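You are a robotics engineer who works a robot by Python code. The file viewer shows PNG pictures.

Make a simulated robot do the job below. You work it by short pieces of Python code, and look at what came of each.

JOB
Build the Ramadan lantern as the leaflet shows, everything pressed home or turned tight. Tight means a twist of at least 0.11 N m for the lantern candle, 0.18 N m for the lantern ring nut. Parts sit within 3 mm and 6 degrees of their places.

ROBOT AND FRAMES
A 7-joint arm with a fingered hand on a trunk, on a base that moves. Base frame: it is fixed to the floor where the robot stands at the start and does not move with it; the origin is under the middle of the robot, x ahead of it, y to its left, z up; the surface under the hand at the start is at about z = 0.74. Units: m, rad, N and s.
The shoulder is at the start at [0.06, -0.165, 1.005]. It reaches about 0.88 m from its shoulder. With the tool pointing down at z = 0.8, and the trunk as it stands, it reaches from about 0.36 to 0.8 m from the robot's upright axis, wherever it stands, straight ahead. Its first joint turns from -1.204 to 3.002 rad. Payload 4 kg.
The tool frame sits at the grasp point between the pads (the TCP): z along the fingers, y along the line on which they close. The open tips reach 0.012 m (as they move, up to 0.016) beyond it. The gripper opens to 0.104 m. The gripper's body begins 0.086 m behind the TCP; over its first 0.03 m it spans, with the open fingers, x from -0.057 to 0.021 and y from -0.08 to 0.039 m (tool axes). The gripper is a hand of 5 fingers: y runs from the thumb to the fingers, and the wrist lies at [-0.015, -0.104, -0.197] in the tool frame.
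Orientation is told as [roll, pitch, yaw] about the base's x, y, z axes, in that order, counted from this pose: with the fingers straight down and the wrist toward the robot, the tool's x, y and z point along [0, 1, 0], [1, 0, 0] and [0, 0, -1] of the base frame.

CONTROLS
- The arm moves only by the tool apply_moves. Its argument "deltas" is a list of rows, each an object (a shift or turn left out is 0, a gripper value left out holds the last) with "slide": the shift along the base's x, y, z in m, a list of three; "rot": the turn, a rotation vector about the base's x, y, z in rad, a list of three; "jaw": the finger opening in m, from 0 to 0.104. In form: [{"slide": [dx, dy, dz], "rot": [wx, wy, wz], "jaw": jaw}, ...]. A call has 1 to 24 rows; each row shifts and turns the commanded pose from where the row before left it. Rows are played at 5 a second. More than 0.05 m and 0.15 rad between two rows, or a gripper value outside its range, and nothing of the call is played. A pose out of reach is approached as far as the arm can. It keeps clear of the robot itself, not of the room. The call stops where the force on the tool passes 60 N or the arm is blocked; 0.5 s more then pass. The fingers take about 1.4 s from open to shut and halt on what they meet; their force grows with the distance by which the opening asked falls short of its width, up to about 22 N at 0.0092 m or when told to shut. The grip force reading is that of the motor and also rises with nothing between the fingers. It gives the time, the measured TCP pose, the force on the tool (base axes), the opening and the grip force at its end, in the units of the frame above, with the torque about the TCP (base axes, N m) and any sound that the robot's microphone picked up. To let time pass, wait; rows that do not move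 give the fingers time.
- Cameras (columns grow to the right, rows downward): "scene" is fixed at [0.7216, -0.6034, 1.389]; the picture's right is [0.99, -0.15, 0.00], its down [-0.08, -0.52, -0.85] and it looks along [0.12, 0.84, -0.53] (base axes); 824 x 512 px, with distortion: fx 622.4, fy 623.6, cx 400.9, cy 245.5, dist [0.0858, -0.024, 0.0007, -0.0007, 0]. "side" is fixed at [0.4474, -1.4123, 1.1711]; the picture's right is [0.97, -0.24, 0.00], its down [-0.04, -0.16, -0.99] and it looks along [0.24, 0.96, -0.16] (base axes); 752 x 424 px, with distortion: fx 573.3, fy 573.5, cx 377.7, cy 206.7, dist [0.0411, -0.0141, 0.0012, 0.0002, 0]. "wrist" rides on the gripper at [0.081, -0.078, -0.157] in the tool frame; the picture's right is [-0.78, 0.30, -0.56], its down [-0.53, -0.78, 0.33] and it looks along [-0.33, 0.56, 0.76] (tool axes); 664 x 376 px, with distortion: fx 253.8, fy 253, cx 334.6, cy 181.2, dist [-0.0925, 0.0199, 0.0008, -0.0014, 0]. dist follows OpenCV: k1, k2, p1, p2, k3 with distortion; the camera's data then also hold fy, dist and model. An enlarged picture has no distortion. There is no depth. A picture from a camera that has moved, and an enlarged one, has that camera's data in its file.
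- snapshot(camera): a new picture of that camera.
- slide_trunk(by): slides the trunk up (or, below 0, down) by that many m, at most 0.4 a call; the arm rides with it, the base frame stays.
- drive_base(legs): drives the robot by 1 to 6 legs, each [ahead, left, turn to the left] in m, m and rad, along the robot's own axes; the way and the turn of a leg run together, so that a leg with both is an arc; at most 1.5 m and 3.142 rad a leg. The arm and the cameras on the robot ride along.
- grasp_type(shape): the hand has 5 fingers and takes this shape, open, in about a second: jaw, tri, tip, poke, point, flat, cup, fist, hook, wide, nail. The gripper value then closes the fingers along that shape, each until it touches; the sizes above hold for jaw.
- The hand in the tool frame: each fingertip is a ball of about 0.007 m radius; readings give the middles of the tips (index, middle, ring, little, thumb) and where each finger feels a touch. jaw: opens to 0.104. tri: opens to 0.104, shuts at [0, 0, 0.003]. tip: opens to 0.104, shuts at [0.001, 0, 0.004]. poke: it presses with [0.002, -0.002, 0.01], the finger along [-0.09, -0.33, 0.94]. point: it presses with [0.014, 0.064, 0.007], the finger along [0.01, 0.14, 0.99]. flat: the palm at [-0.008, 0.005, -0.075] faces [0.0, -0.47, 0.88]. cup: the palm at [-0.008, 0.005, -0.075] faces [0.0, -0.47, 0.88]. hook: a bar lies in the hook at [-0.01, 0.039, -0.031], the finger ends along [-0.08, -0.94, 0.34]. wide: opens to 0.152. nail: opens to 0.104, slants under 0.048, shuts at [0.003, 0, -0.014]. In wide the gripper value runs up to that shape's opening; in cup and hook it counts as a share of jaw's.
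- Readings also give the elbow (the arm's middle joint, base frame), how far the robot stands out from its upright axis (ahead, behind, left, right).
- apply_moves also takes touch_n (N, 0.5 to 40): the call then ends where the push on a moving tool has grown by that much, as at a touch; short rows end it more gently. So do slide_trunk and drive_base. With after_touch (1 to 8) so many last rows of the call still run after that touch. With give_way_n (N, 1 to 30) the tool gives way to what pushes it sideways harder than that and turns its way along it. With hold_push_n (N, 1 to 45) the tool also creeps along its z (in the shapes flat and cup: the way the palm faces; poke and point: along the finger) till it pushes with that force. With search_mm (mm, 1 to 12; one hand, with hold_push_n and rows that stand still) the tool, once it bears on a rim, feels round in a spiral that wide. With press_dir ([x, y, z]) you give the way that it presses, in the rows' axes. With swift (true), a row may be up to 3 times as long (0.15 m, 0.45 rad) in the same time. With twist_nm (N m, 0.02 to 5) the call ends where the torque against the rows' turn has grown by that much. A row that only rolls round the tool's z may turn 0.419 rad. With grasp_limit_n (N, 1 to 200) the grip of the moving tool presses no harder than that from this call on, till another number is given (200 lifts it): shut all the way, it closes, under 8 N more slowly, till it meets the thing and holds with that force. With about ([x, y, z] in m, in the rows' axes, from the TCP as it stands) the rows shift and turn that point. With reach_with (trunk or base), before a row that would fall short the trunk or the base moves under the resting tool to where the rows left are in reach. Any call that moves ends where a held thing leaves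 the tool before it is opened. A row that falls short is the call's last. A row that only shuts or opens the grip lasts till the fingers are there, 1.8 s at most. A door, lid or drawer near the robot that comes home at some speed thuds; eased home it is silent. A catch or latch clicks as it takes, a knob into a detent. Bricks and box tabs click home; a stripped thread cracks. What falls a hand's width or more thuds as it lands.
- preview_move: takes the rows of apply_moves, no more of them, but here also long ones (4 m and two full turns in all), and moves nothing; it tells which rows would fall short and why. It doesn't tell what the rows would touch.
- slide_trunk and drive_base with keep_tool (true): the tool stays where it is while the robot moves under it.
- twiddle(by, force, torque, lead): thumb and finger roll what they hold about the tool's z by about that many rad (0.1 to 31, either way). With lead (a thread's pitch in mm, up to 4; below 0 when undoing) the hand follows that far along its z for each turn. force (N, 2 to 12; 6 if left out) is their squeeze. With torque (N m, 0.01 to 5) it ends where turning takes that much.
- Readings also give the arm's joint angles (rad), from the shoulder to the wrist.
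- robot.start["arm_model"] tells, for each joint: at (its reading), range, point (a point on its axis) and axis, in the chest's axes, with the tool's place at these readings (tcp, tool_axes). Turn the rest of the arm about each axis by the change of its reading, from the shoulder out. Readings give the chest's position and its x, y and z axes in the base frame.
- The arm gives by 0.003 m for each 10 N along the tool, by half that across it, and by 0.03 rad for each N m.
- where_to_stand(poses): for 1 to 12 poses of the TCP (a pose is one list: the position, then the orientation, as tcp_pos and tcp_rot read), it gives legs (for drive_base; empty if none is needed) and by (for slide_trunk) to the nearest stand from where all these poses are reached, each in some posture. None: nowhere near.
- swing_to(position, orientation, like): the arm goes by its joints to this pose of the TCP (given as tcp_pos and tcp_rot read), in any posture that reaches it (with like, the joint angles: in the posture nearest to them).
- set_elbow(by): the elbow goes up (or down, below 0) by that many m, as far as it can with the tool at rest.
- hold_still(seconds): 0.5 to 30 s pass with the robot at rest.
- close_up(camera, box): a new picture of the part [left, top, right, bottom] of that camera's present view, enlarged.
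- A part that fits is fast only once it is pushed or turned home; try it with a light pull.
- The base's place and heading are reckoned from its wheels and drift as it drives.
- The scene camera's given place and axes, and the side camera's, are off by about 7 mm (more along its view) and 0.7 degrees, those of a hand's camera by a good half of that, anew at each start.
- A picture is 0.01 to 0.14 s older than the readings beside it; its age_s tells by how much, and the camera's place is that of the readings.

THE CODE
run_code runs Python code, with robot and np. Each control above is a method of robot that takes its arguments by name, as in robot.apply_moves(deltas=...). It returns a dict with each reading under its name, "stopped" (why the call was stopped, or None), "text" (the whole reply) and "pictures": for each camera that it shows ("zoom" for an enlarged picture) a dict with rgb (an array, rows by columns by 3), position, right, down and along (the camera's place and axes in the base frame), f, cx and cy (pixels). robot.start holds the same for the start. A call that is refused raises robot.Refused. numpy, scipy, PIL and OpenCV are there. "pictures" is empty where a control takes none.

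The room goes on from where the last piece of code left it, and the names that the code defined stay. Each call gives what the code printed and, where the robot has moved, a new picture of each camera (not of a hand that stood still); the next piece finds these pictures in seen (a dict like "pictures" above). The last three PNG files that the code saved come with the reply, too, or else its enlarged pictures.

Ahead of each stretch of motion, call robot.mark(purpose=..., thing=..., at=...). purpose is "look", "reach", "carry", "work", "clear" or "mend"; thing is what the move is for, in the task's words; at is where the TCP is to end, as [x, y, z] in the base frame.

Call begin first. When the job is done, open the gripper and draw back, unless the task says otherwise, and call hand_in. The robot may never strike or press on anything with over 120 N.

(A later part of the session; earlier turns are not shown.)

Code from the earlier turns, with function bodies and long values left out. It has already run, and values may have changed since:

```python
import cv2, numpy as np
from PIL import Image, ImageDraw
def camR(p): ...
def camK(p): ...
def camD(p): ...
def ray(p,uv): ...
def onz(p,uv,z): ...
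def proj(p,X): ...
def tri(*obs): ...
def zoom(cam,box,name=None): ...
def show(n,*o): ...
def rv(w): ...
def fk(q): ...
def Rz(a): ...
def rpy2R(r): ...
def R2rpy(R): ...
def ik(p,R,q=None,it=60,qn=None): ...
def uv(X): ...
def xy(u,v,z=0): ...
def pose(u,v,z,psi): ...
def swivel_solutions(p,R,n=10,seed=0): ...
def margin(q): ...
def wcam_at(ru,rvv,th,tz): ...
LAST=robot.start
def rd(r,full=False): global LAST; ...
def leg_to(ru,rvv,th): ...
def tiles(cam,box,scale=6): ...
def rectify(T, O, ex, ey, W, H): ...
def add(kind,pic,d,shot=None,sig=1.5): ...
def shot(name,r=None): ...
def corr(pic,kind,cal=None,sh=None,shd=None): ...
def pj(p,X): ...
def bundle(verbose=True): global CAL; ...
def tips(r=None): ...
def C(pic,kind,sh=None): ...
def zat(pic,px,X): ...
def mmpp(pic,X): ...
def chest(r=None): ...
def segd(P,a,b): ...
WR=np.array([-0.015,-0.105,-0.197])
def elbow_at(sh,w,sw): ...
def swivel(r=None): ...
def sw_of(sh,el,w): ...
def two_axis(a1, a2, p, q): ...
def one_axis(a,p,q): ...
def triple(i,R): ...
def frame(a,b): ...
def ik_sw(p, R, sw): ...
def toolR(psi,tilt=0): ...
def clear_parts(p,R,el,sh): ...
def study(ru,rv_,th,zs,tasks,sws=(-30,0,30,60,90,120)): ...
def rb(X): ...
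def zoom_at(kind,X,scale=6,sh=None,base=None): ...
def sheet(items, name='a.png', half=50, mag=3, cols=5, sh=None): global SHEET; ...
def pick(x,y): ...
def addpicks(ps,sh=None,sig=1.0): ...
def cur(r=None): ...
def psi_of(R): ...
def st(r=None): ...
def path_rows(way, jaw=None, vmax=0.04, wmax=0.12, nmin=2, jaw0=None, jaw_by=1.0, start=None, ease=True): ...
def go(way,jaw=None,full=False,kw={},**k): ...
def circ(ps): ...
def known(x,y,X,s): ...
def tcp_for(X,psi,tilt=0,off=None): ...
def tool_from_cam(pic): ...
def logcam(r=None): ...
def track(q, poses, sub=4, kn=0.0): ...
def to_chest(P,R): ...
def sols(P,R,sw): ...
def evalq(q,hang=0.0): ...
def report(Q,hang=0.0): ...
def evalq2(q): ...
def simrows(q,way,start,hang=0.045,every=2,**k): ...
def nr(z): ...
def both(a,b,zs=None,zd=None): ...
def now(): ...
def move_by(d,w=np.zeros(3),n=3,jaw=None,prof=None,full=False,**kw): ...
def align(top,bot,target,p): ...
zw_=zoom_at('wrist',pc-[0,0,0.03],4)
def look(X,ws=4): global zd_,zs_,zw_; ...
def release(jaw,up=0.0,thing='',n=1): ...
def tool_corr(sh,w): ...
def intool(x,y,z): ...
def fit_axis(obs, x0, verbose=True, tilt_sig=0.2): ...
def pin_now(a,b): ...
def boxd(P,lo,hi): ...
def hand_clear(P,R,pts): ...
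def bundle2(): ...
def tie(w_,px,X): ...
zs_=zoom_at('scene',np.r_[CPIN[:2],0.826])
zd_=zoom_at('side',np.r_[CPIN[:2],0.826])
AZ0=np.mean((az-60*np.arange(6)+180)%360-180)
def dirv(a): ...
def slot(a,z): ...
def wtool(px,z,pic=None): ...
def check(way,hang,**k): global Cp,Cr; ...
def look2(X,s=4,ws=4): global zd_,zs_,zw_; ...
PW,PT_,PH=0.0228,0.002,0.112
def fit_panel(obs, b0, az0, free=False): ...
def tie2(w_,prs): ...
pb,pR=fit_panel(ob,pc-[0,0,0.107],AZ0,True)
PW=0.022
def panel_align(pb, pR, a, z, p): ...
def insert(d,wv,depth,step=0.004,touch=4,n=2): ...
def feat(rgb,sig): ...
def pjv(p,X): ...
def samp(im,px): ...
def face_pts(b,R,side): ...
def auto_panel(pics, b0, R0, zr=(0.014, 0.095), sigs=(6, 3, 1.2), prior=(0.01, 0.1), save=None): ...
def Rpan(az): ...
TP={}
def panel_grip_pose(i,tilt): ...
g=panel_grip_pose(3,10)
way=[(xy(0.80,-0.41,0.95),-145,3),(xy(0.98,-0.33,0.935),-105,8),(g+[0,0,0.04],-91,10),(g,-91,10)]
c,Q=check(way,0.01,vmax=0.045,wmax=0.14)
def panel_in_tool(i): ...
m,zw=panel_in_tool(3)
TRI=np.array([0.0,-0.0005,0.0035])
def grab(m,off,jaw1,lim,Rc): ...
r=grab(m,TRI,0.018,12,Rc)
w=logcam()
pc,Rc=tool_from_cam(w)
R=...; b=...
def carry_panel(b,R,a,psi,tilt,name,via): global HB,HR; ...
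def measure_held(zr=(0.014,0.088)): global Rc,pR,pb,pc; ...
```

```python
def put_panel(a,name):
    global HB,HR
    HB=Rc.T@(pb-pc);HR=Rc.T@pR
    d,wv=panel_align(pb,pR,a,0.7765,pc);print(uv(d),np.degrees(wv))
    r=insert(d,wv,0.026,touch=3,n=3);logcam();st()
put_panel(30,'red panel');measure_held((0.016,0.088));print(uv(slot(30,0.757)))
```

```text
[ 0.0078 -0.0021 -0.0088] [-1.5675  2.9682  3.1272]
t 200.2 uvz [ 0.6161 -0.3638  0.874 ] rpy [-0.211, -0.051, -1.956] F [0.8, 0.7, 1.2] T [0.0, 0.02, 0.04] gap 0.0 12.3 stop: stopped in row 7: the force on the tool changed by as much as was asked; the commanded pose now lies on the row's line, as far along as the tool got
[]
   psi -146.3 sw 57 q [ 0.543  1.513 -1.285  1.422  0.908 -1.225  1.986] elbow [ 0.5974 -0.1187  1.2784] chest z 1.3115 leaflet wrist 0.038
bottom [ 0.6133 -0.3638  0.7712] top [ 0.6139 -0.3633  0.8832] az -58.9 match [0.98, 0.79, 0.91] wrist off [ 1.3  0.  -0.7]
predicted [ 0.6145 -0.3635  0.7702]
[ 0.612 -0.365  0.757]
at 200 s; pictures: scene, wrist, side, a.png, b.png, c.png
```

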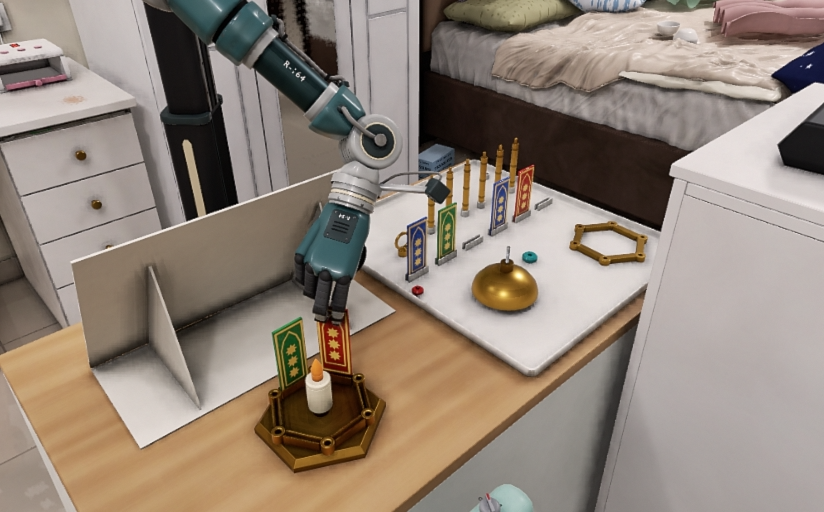

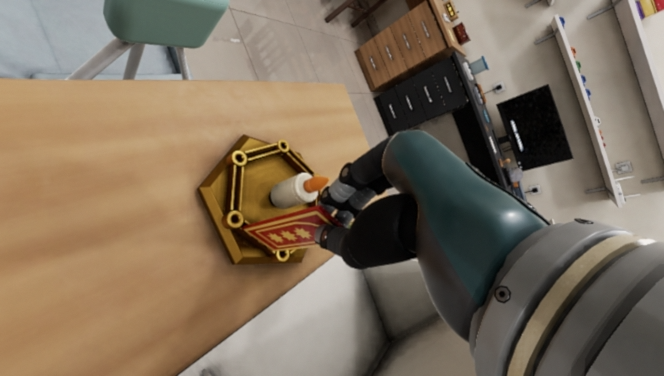

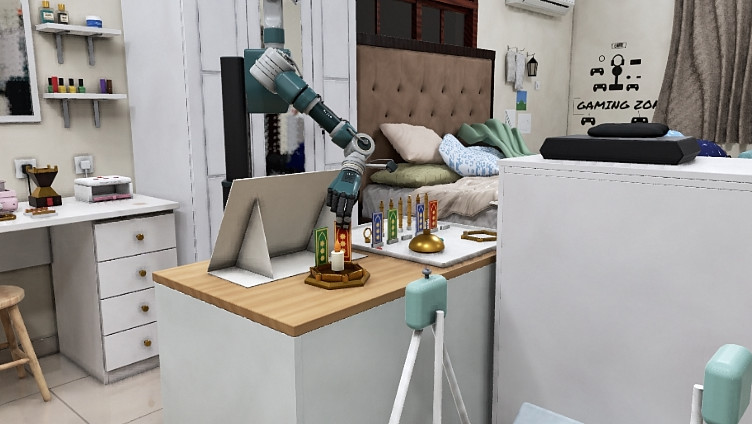

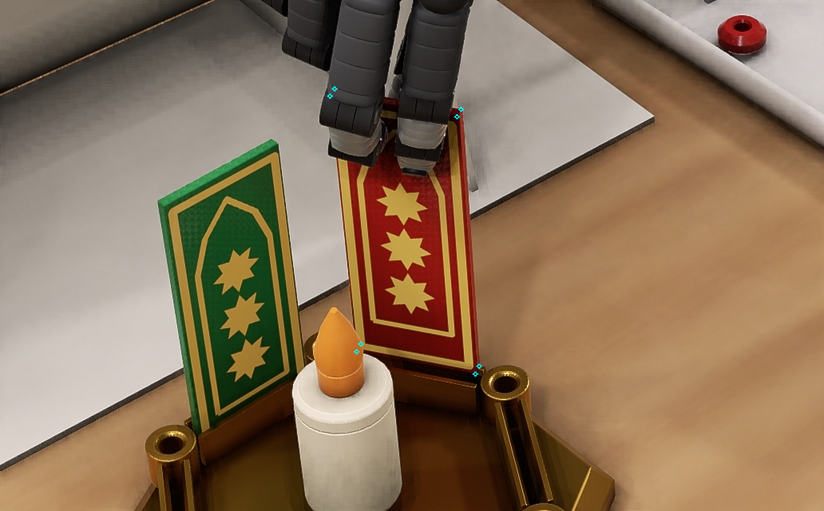

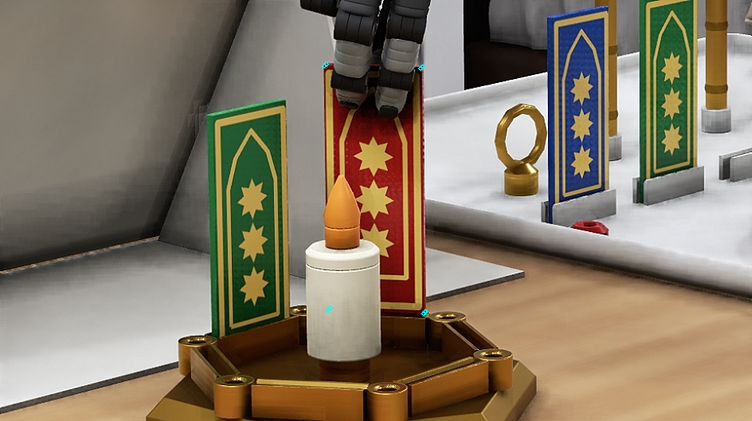

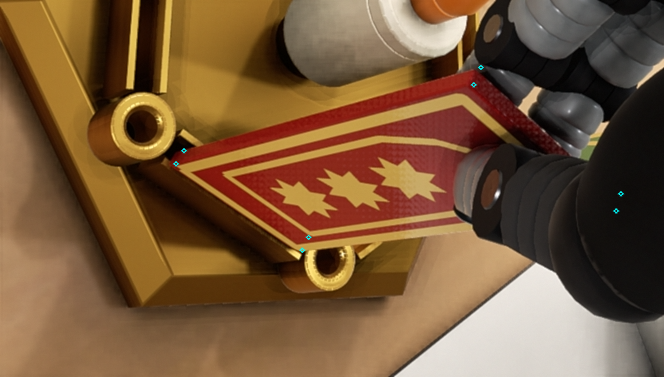

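```python
HB=Rc.T@(pb-pc);HR=Rc.T@pR
d,wv=panel_align(pb,pR,30,0.772,pc);print(uv(d),np.degrees(wv))
r=insert(d,wv,0.02,touch=3,n=2);logcam();measure_held((0.016,0.088));print(uv(slot(30,0.757)))
```

```text
[-0.0018 -0.0016  0.0008] [ 0.3732 -0.1412 -0.7798]
t 201.6 uvz [ 0.6145 -0.3656  0.8738] rpy [-0.208, -0.044, -1.969] F [-0.2, 0.2, -0.7] T [-0.01, -0.01, -0.04] gap 0.0 12.1 stop: stopped in row 4: the force on the tool changed by as much as was asked; the commanded pose now lies on the row's line, as far along as the tool got
[]
bottom [ 0.613  -0.3661  0.7707] top [ 0.6127 -0.3659  0.8827] az -59.4 match [0.98, 0.79, 0.91] wrist off [ 0.6  1.  -0.1]
predicted [ 0.6126 -0.3655  0.7719]
[ 0.612 -0.365  0.757]
at 202 s; pictures: scene, wrist, side, a.png, b.png, c.png
```

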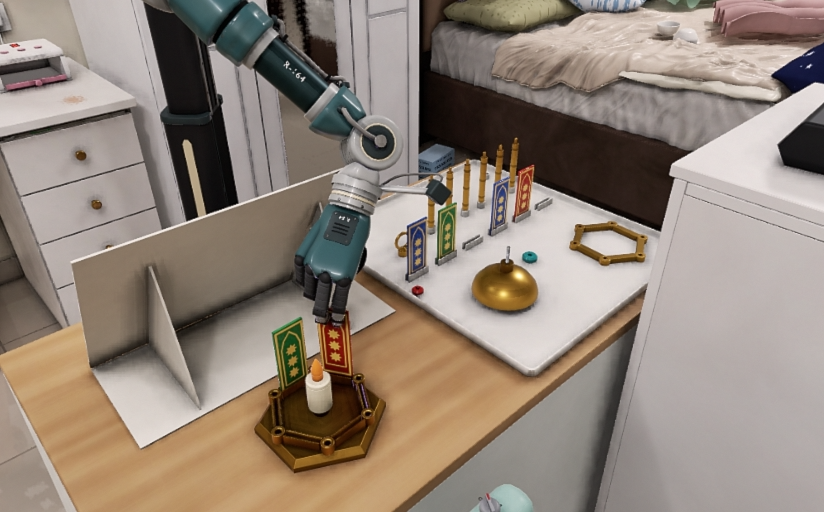

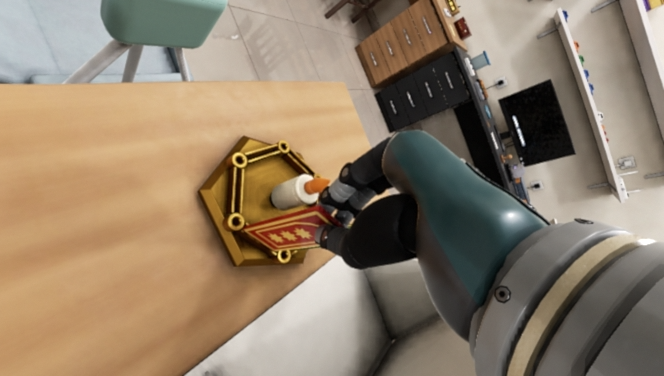

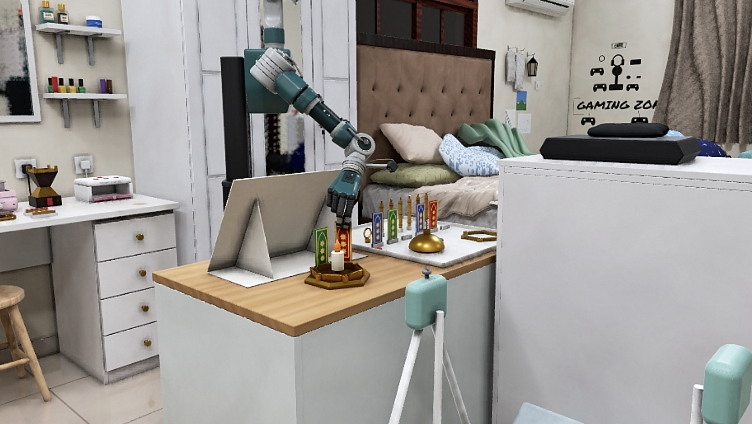

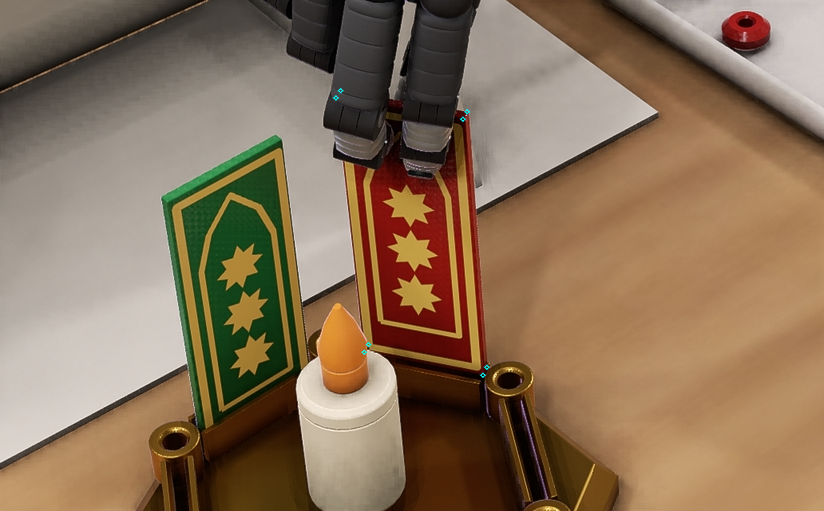

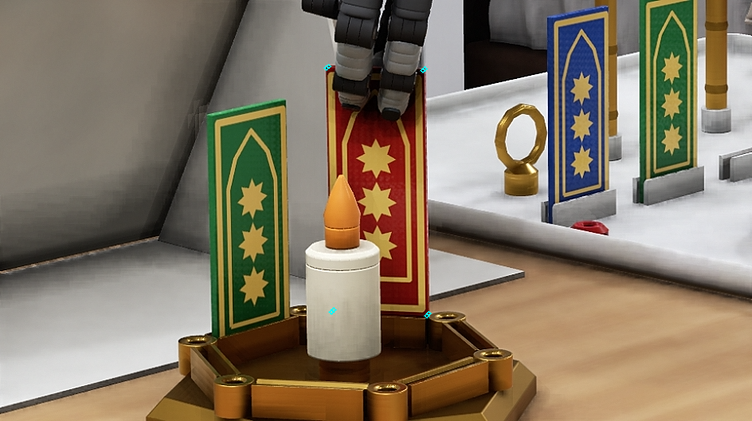

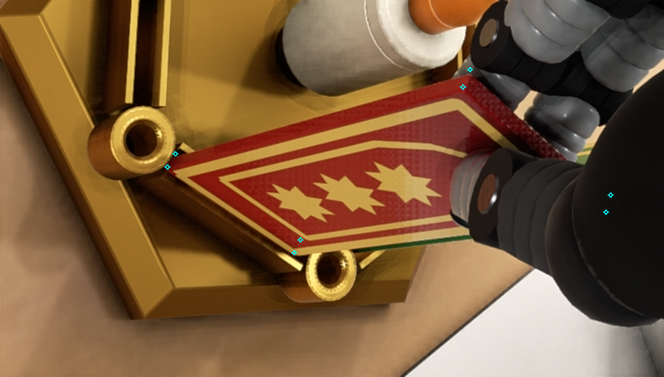

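```python
HB=Rc.T@(pb-pc);HR=Rc.T@pR
d=slot(30,0.7715)-pb;print(uv(d))
r=insert(d,np.zeros(3),0.02,touch=4,n=1);logcam();measure_held((0.016,0.088));print(uv(slot(30,0.757)))
```

```text
[-0.001   0.0012  0.0008]
t 202.8 uvz [ 0.6133 -0.3649  0.8733] rpy [-0.208, -0.044, -1.969] F [-0.6, 0.5, -0.6] T [-0.04, 0.01, 0.0] gap 0.0 11.8 stop: stopped in row 3: the force on the tool changed by as much as was asked; the commanded pose now lies on the row's line, as far along as the tool got
[]
bottom [ 0.6113 -0.3645  0.7703] top [ 0.6114 -0.365   0.8823] az -60.6 match [0.97, 0.78, 0.91] wrist off [-0.2 -0.4  0.1]
predicted [ 0.6112 -0.3665  0.7708]
[ 0.612 -0.365  0.757]
at 203 s; pictures: scene, wrist, side, a.png, b.png, c.png
```

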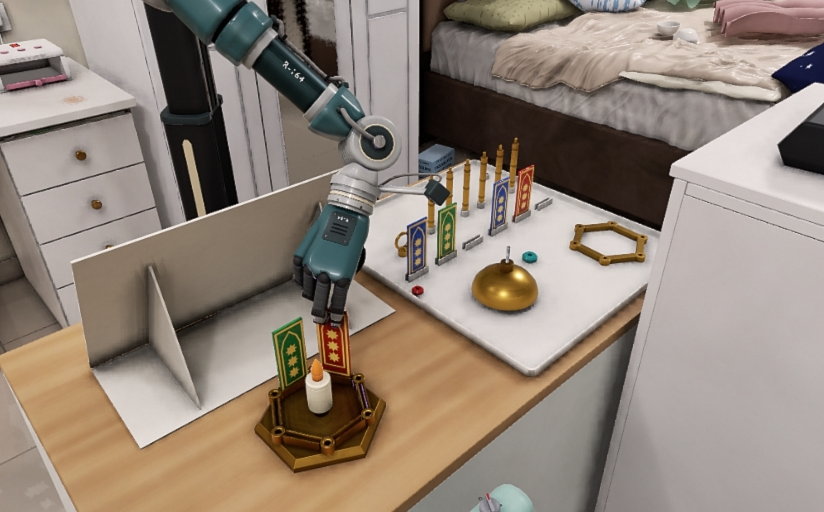

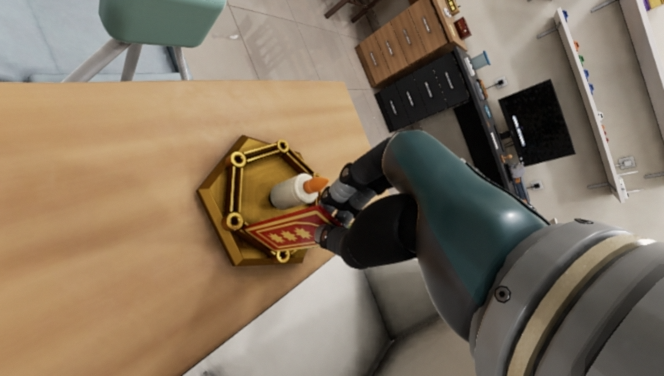

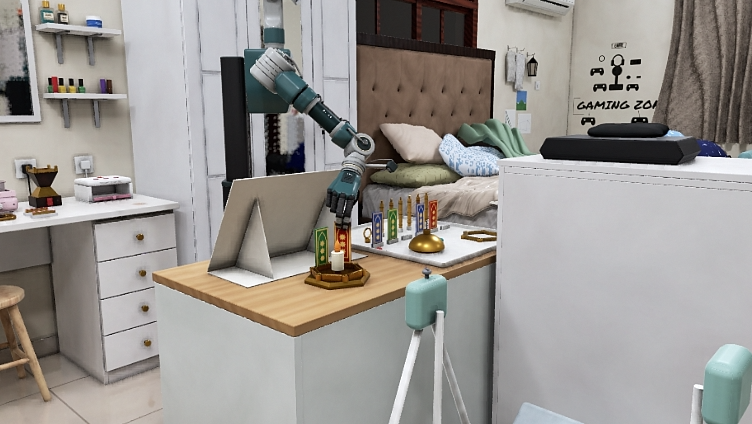

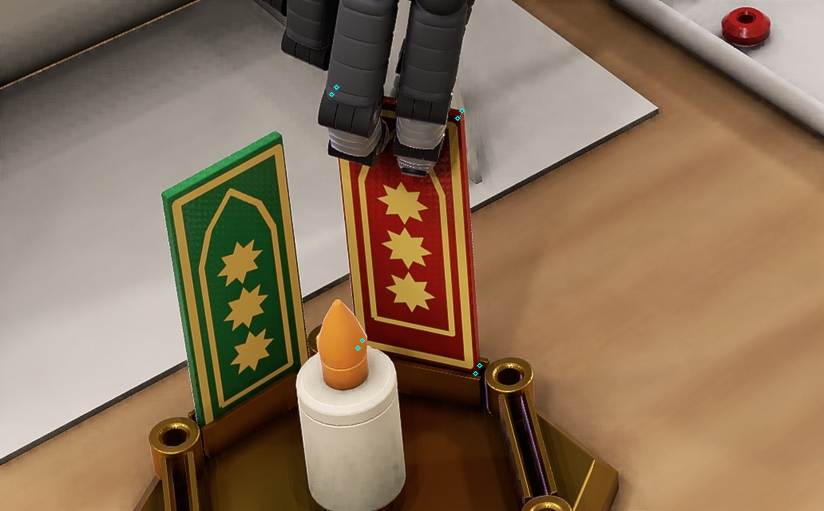

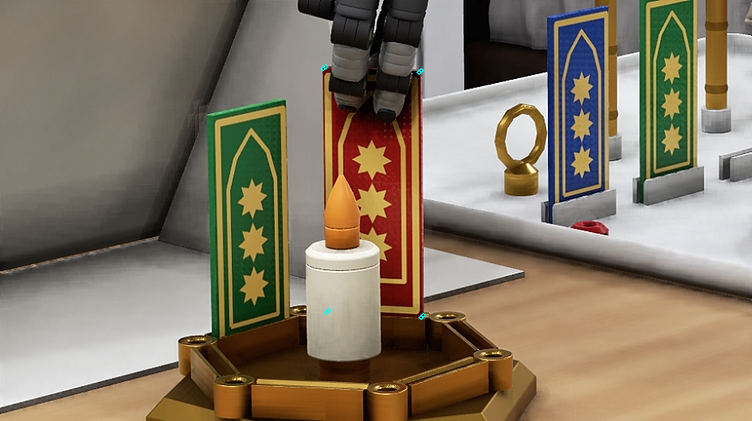

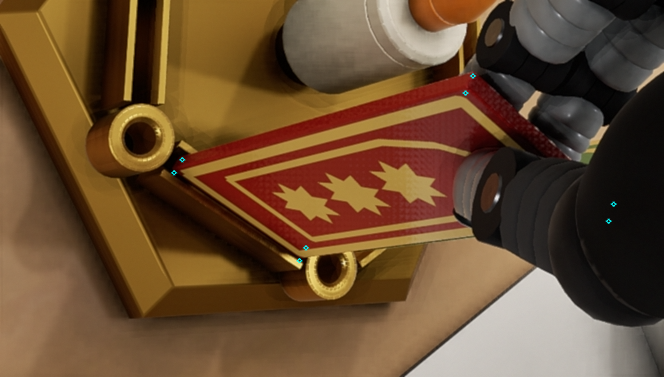

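```python
def big(z,k,X,half,mag):
    c=pj(C(z,k),X);M=np.array([[1/mag,0,c[0]-half],[0,1/mag,c[1]-half]]);n=int(2*half*mag)
    return cv2.warpAffine(z['rgb'],M,(n,n),flags=cv2.INTER_CUBIC|cv2.WARP_INVERSE_MAP)
def gam(im,g=0.6): return (255*(im/255.)**g).astype(np.uint8)
e1=pb+pR[:,0]*PW;e2=pb-pR[:,0]*PW
ims=[big(zoom_at(k,X),k,X,60,4) for k,X in(('wrist',e1),('wrist',e2),('scene',e1))]
Image.fromarray(gam(np.hstack(ims))).save('a.png')
p,R=cur();wr=p+R@WR;print('wrist',uv(wr),'elbow',uv(LAST['elbow']))
Image.fromarray(zoom_at('scene',wr,3)['rgb']).save('b.png');Image.fromarray(zoom_at('side',wr,5)['rgb']).save('c.png')
```

```text
wrist [ 0.7227 -0.325   1.0643] elbow [ 0.5974 -0.1187  1.2784]
at 203 s; pictures: a.png, b.png, c.png
```

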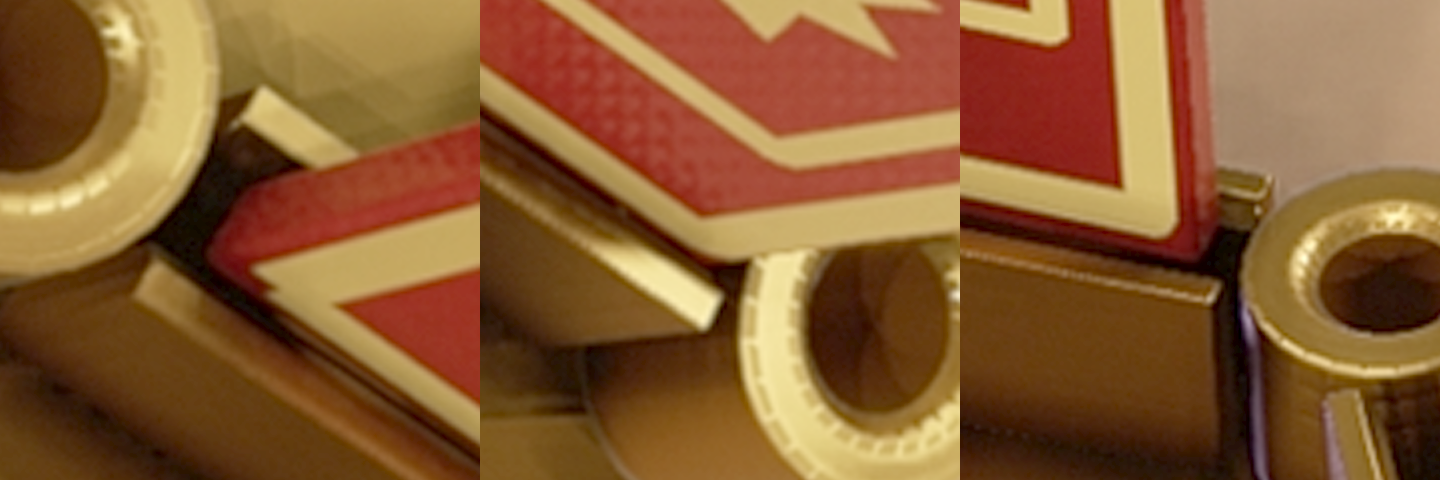

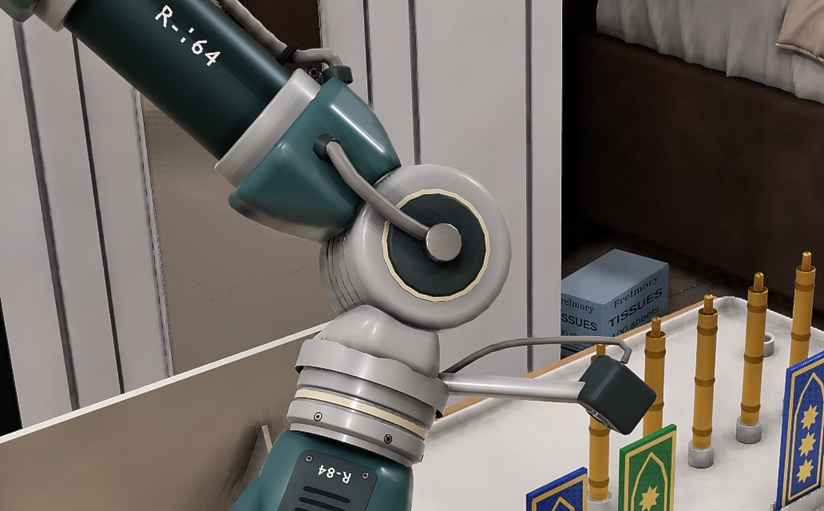

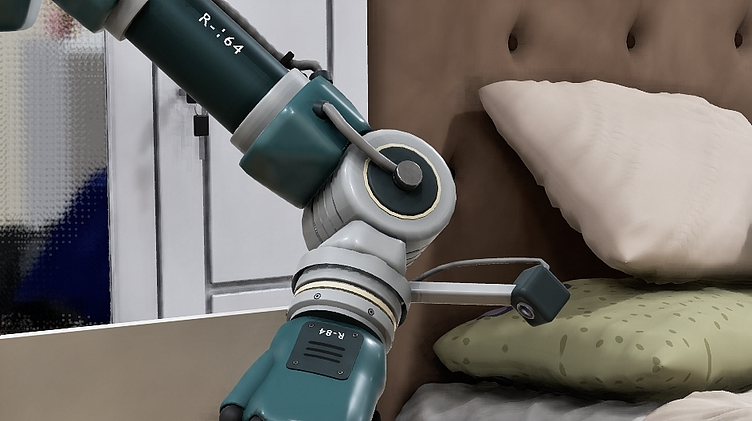

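```python
def slot_err(a):
    e=pb-slot(a,pb[2]);t=dirv(a-90);n=dirv(a);yaw=np.degrees(np.arctan2(pR[:,0]@n,abs(pR[:,0]@t)))*np.sign(pR[:,0]@t)
    top=pb+pR[:,2]*PH-slot(a,0)
    print('bottom along %.1f out %.1f z %.4f yaw %.1f | top along %.1f out %.1f'%(e@t*1e3,e@n*1e3,pb[2],yaw,top@t*1e3,top@n*1e3))
slot_err(30);HB=Rc.T@(pb-pc);HR=Rc.T@pR
d=slot(30,pb[2]+0.0012)-pb
r=move_by(d,np.array([0,0,np.radians(0.5)]),n=1);measure_held((0.016,0.088));slot_err(30)
```

```text
bottom along -0.8 out -0.4 z 0.7703 yaw -0.9 | top along -0.3 out -0.6
t 203.3 uvz [ 0.6138 -0.3665  0.8751] rpy [-0.209, -0.043, -1.958] F [0.1, 0.5, 0.3] T [-0.03, 0.01, 0.0] gap 0.0 12.0 stop: None
bottom [ 0.6115 -0.3649  0.7717] top [ 0.6119 -0.3659  0.8837] az -60.4 match [0.98, 0.79, 0.91] wrist off [-0.7 -0.4  0. ]
predicted [ 0.6106 -0.365   0.7708]
bottom along -0.3 out -0.5 z 0.7717 yaw -0.7 | top along 0.8 out -0.6
at 203 s; pictures: scene, wrist, side, a.png, b.png, c.png
```

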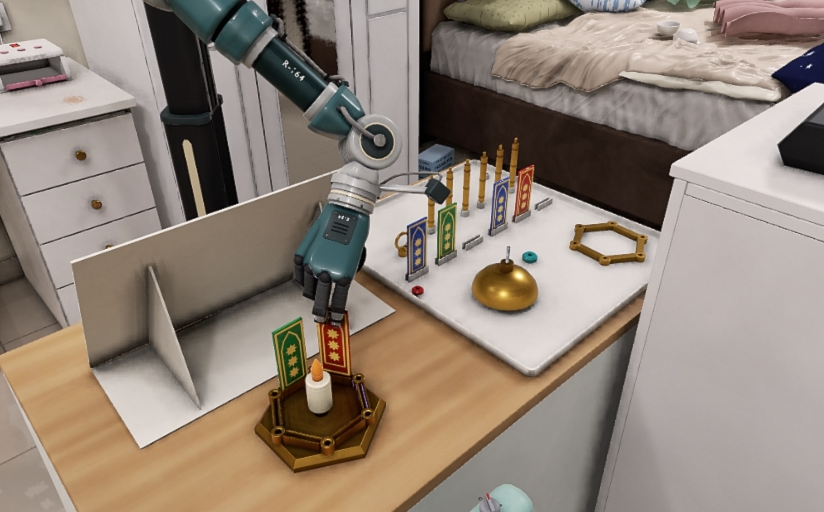

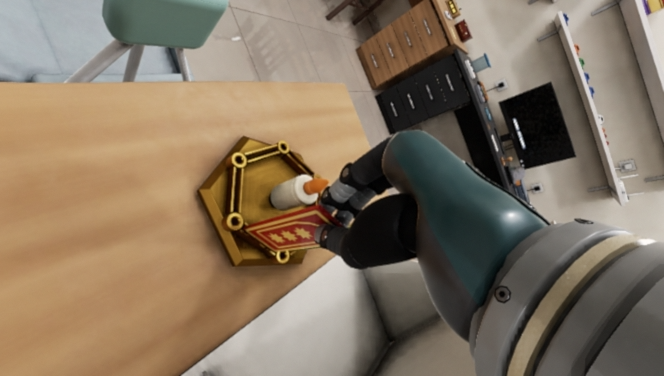

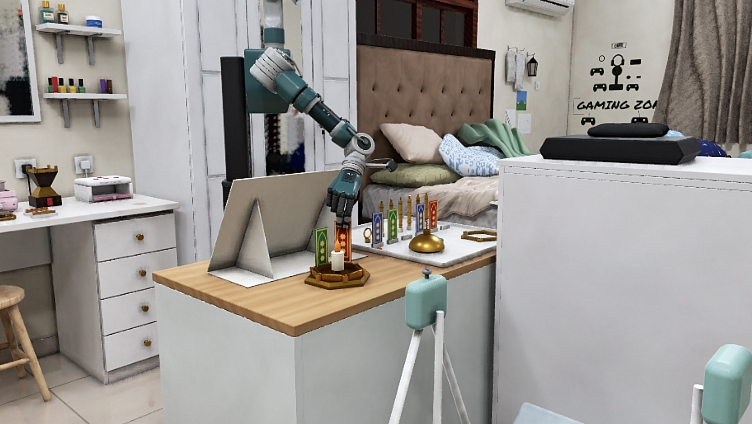

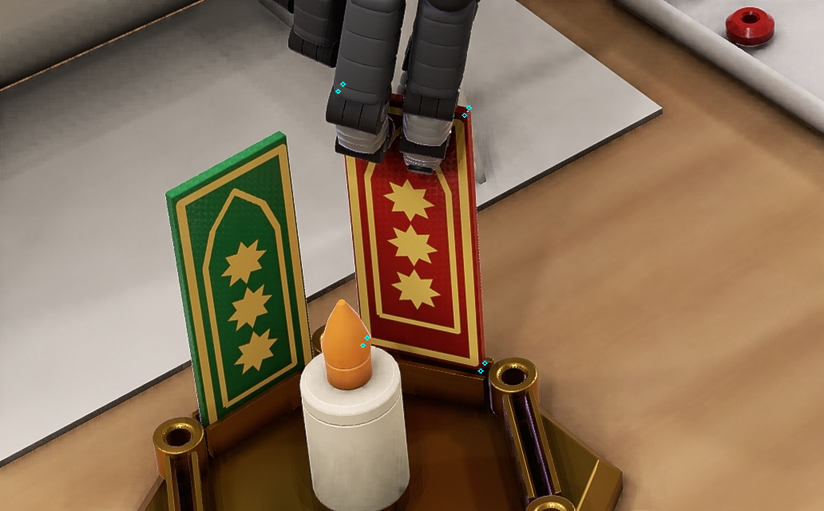

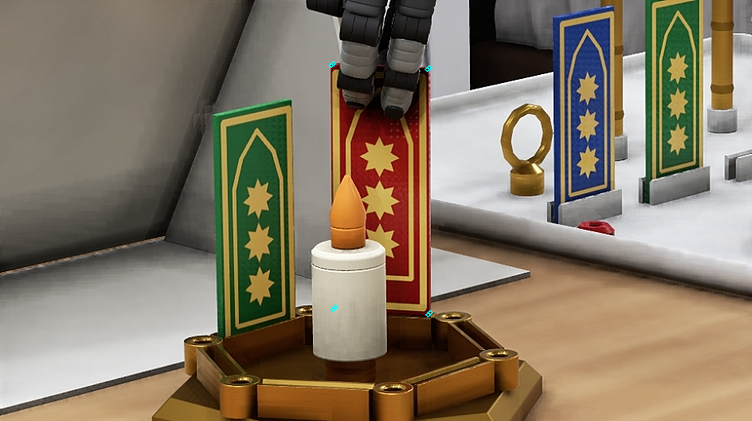

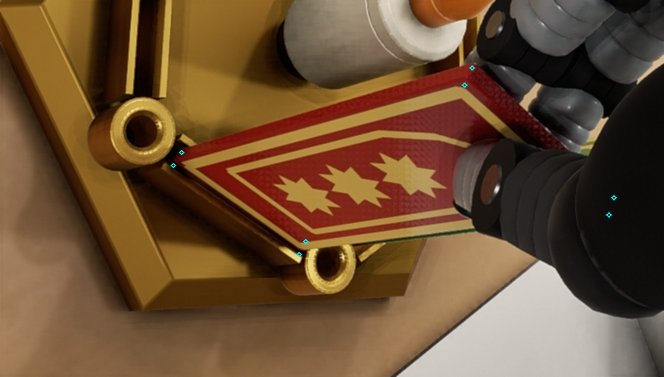

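```python
HB=Rc.T@(pb-pc);HR=Rc.T@pR
d=slot(30,pb[2]-0.001)-pb
r=insert(d,np.zeros(3),0.018,step=0.003,touch=6,n=1);measure_held((0.016,0.088));slot_err(30)
```

```text
t 205.5 uvz [ 0.6135 -0.3665  0.8607] rpy [-0.208, -0.045, -1.96] F [0.2, -0.8, 1.5] T [-0.02, 0.01, 0.02] gap 0.0 12.8 stop: stopped in row 7: the force on the tool changed by as much as was asked; the commanded pose now lies on the row's line, as far along as the tool got
[]
bottom [ 0.611  -0.3648  0.7575] top [ 0.6123 -0.365   0.8694] az -60.4 match [0.97, 0.66, 0.91] wrist off [ 0.4  0.4 -0.2]
predicted [ 0.6131 -0.3635  0.7574]
bottom along -0.7 out -0.8 z 0.7575 yaw -0.7 | top along 0.2 out 0.2
at 205 s; pictures: scene, wrist, side, a.png, b.png, c.png
```

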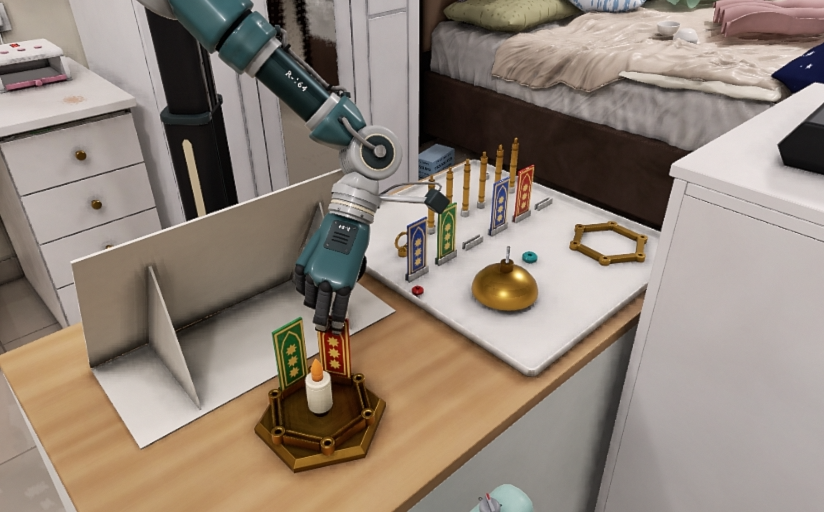

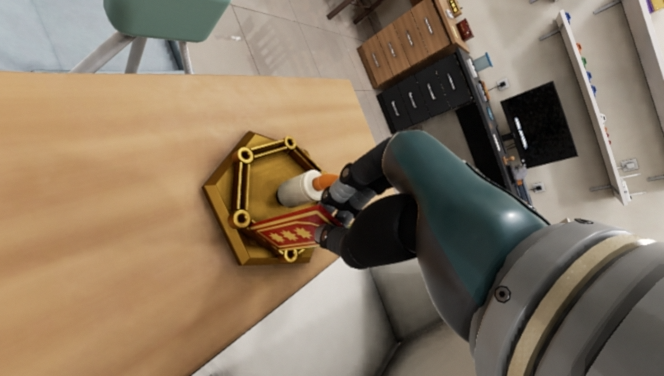

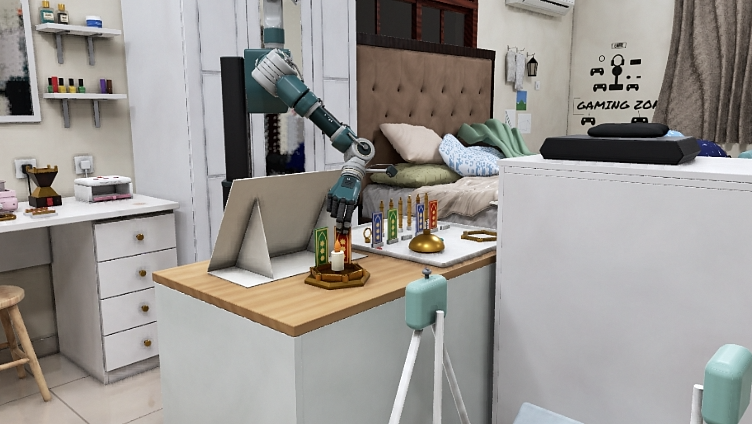

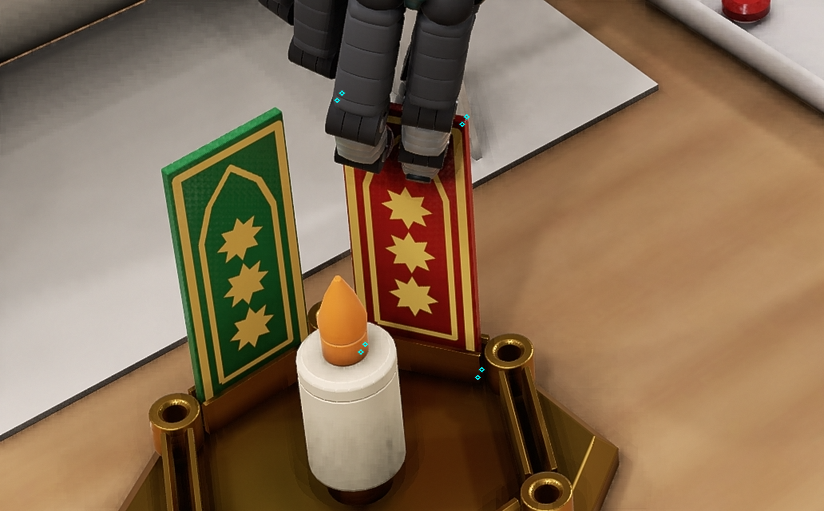

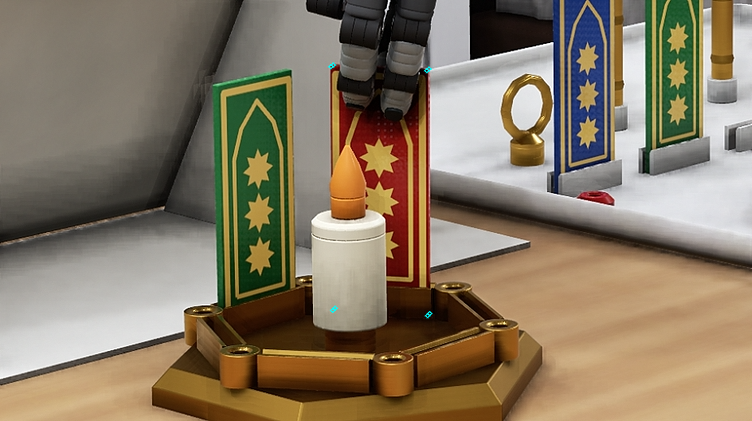

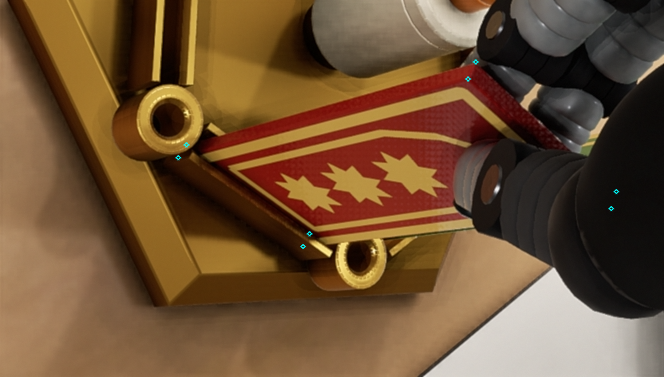

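```python
PLACED={}
def leave_and_fetch(name,i,tilt,nxt,via,psi0,tilt0):
    global w,pc,Rc,m,g
    robot.mark(purpose='clear',thing=name,at=(cur()[0]+[0,0,0.03]).tolist())
    rd(robot.apply_moves(deltas=[{'jaw':0.008},{'jaw':0.022}]));p,R=cur()
    g=panel_grip_pose(i,tilt)
    way=[(p+[0,0,0.03],psi0,tilt0)]+via+[(g+[0,0,0.04],-91,tilt),(g,-91,tilt)]
    c,Q=check(way,0.01,vmax=0.045,wmax=0.14);assert c>0.022 and min(margin(q) for q in Q)>0.05
    robot.mark(purpose='reach',thing=nxt,at=g.tolist())
    r=go(way,jaw=0.026,jaw_by=0.6,vmax=0.045,wmax=0.14);w=logcam();pc,Rc=tool_from_cam(w)
    m,zw=panel_in_tool(i);print(m,Rc.T@(TP[i][0]+[0,0,PH-0.011]-pc))
    look(g,4)
def check_placed(a,zr=(0.016,0.108)):
    global pb,pR
    X=slot(a,0.815);pb,pR=auto_panel([(C(zoom_at('scene',X,4),'scene'),0),(C(zoom_at('side',X),'side'),0)],slot(a,0.7575),Rpan(a+AZ0-90),zr=zr);slot_err(a)
p,R=cur()
leave_and_fetch('red panel',1,0,'blue panel',[(xy(0.72,-0.40,0.93),-138,9),(xy(0.86,-0.36,0.93),-108,3)],psi_of(R),11)
check_placed(30)
```

```text
t 207.4 uvz [ 0.6148 -0.3668  0.8592] rpy [-0.21, -0.044, -1.959] F [-0.7, 0.4, 0.3] T [0.02, -0.01, 0.03] gap 0.0215 0.0 stop: None
rows 13 min clear 0.031 at row 10 min margin 0.42 err 0.0000 max dq 0.13 end sw 69 [ 0.51  1.38 -1.31  1.99  0.27 -1.1   1.98]
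t 210.5 uvz [ 0.8845 -0.2507  0.8523] rpy [-0.003, 0.002, -0.997] F [-0.3, -0.3, -0.1] T [-0.01, -0.03, 0.03] gap 0.0249 0.1 stop: None
   psi -91.3 sw 69 q [ 0.492  1.377 -1.292  2.002  0.265 -1.122  1.981] elbow [ 0.6151 -0.1272  1.2413] chest z 1.3131 leaflet hand 0.041
   miss mm [1.9 2.6 1. ]
bottom [ 0.8823 -0.2533  0.7463] top [ 0.8821 -0.2537  0.8583] az -0.8 match [0.82] wrist off [0. 0. 0.]
[-0.0014  0.0014  0.0054] [-0.001   0.0005  0.0049]
bottom [ 0.6108 -0.3649  0.7575] top [ 0.6107 -0.365   0.8695] az -59.7 match [1.0, 0.73] wrist off [0. 0. 0.]
bottom along -0.7 out -1.0 z 0.7575 yaw 0.1 | top along -0.6 out -1.2
at 210 s; pictures: scene, wrist, side, a.png, b.png, c.png
```

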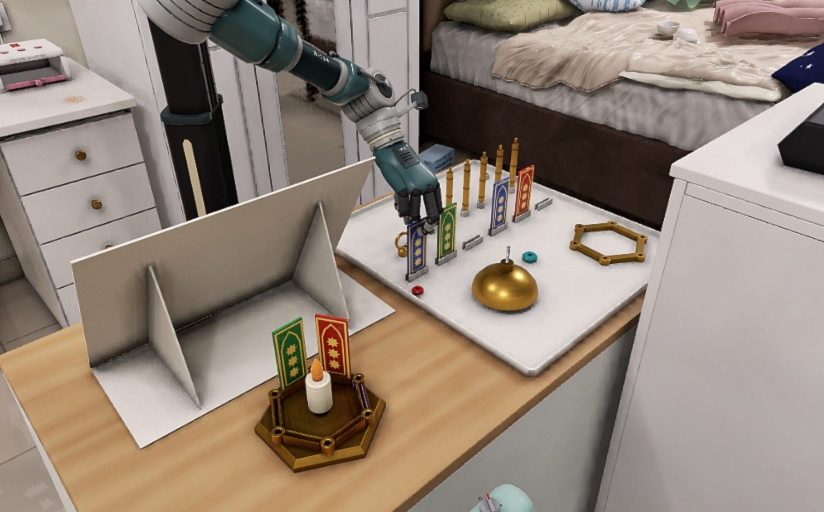

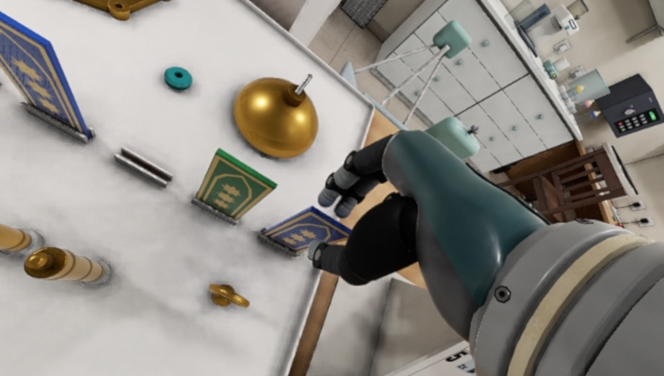

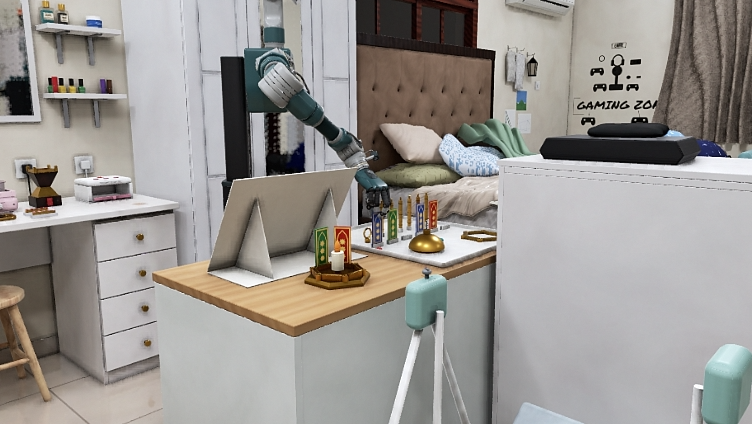

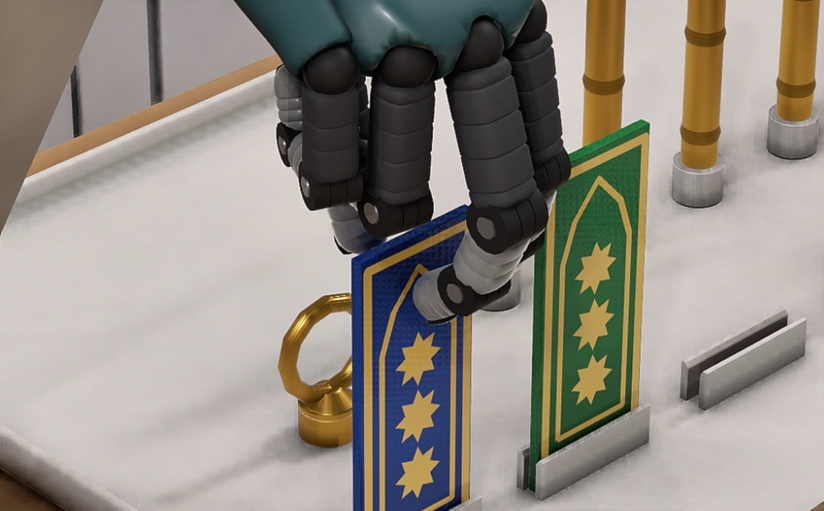

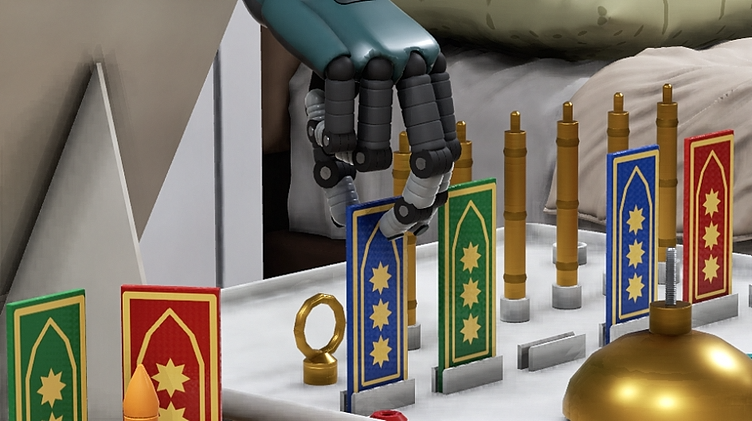

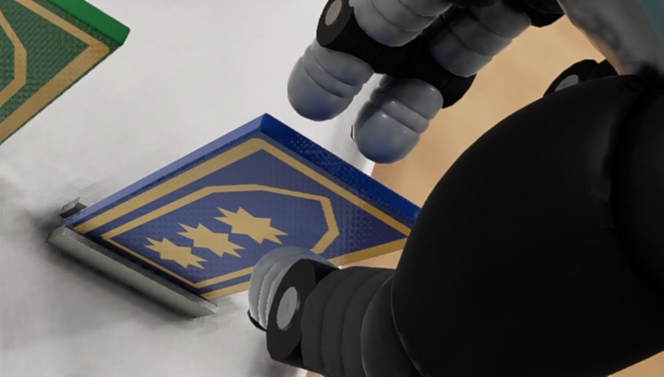

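```python
def grab_panel(i):
    r=grab(m,TRI,0.018,12,Rc);logcam();assert r['finger_force']>8 and r['touch'][4] is not None
    X=TP[i][0]+[0,0,0.055]
    return auto_panel([(C(zoom_at('scene',X),'scene'),0),(C(zoom_at('side',X),'side'),0)],*TP[i],zr=(0.03 if i==4 else 0.016,0.085))
b,R=grab_panel(1)
carry_panel(b,R,150,-210,0,'blue panel',lambda t:[(xy(0.875,-0.31,0.95),-98),(xy(0.78,-0.40,0.99),-135),(xy(0.62,-0.40,0.995),-182),(np.r_[(t+xy(-0.002,-0.008))[:2],0.975],-207),(t+[0,0,0.04],-209.7)])
measure_held();slot_err(150)
```

```text
t 212.1 uvz [ 0.8818 -0.2538  0.8516] rpy [-0.004, 0.002, -0.999] F [0.4, -1.0, -0.1] T [0.02, -0.03, 0.0] gap 0.0026 12.2 stop: None
[0.0087, 0.0066, 0.0042] [-0.0086, 0.0058, 0.0021] [-0.0002, -0.0086, 0.0021] [[0.0074, 0.0025, 0.0039], [-0.009, 0.001, 0.0027], None, None, [-0.0002, -0.0029, 0.0022]]
bottom [ 0.8837 -0.2525  0.7477] top [ 0.8825 -0.2527  0.8597] az -2.0 match [0.99, 0.99] wrist off [0. 0. 0.]
rows 21 min clear 0.031 at row 0 min margin 0.41 err 0.0000 max dq 0.12 end sw 56 [ 0.55  1.42 -1.24  0.85  1.44 -1.41  2.37]
t 217.2 uvz [ 0.5138 -0.3637  0.8904] rpy [-0.001, -0.005, -3.057] F [0.3, -0.4, -0.4] T [0.03, -0.03, 0.02] gap 0.0018 12.4 stop: None
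   psi 150.6 sw 56 q [ 0.473  1.438 -1.145  0.887  1.41  -1.422  2.389] elbow [ 0.6084 -0.1265  1.2609] chest z 1.3132 leaflet hand 0.095
   miss mm [ 1.  -1.9  0.8]
[[0.0073, 0.002, 0.004], [-0.0096, 0.0005, 0.0027], None, None, [-0.0006, -0.002, 0.003]]
bottom [ 0.5191 -0.3666  0.7872] top [ 0.5123 -0.363   0.8989] az -121.3 match [0.87, 0.89] wrist off [-0.3  0.2 -0.1]
predicted [ 0.5113 -0.3661  0.7865]
bottom along 2.1 out -6.0 z 0.7872 yaw -1.6 | top along 1.8 out 1.7
at 217 s; pictures: scene, wrist, side, a.png, b.png, c.png
```

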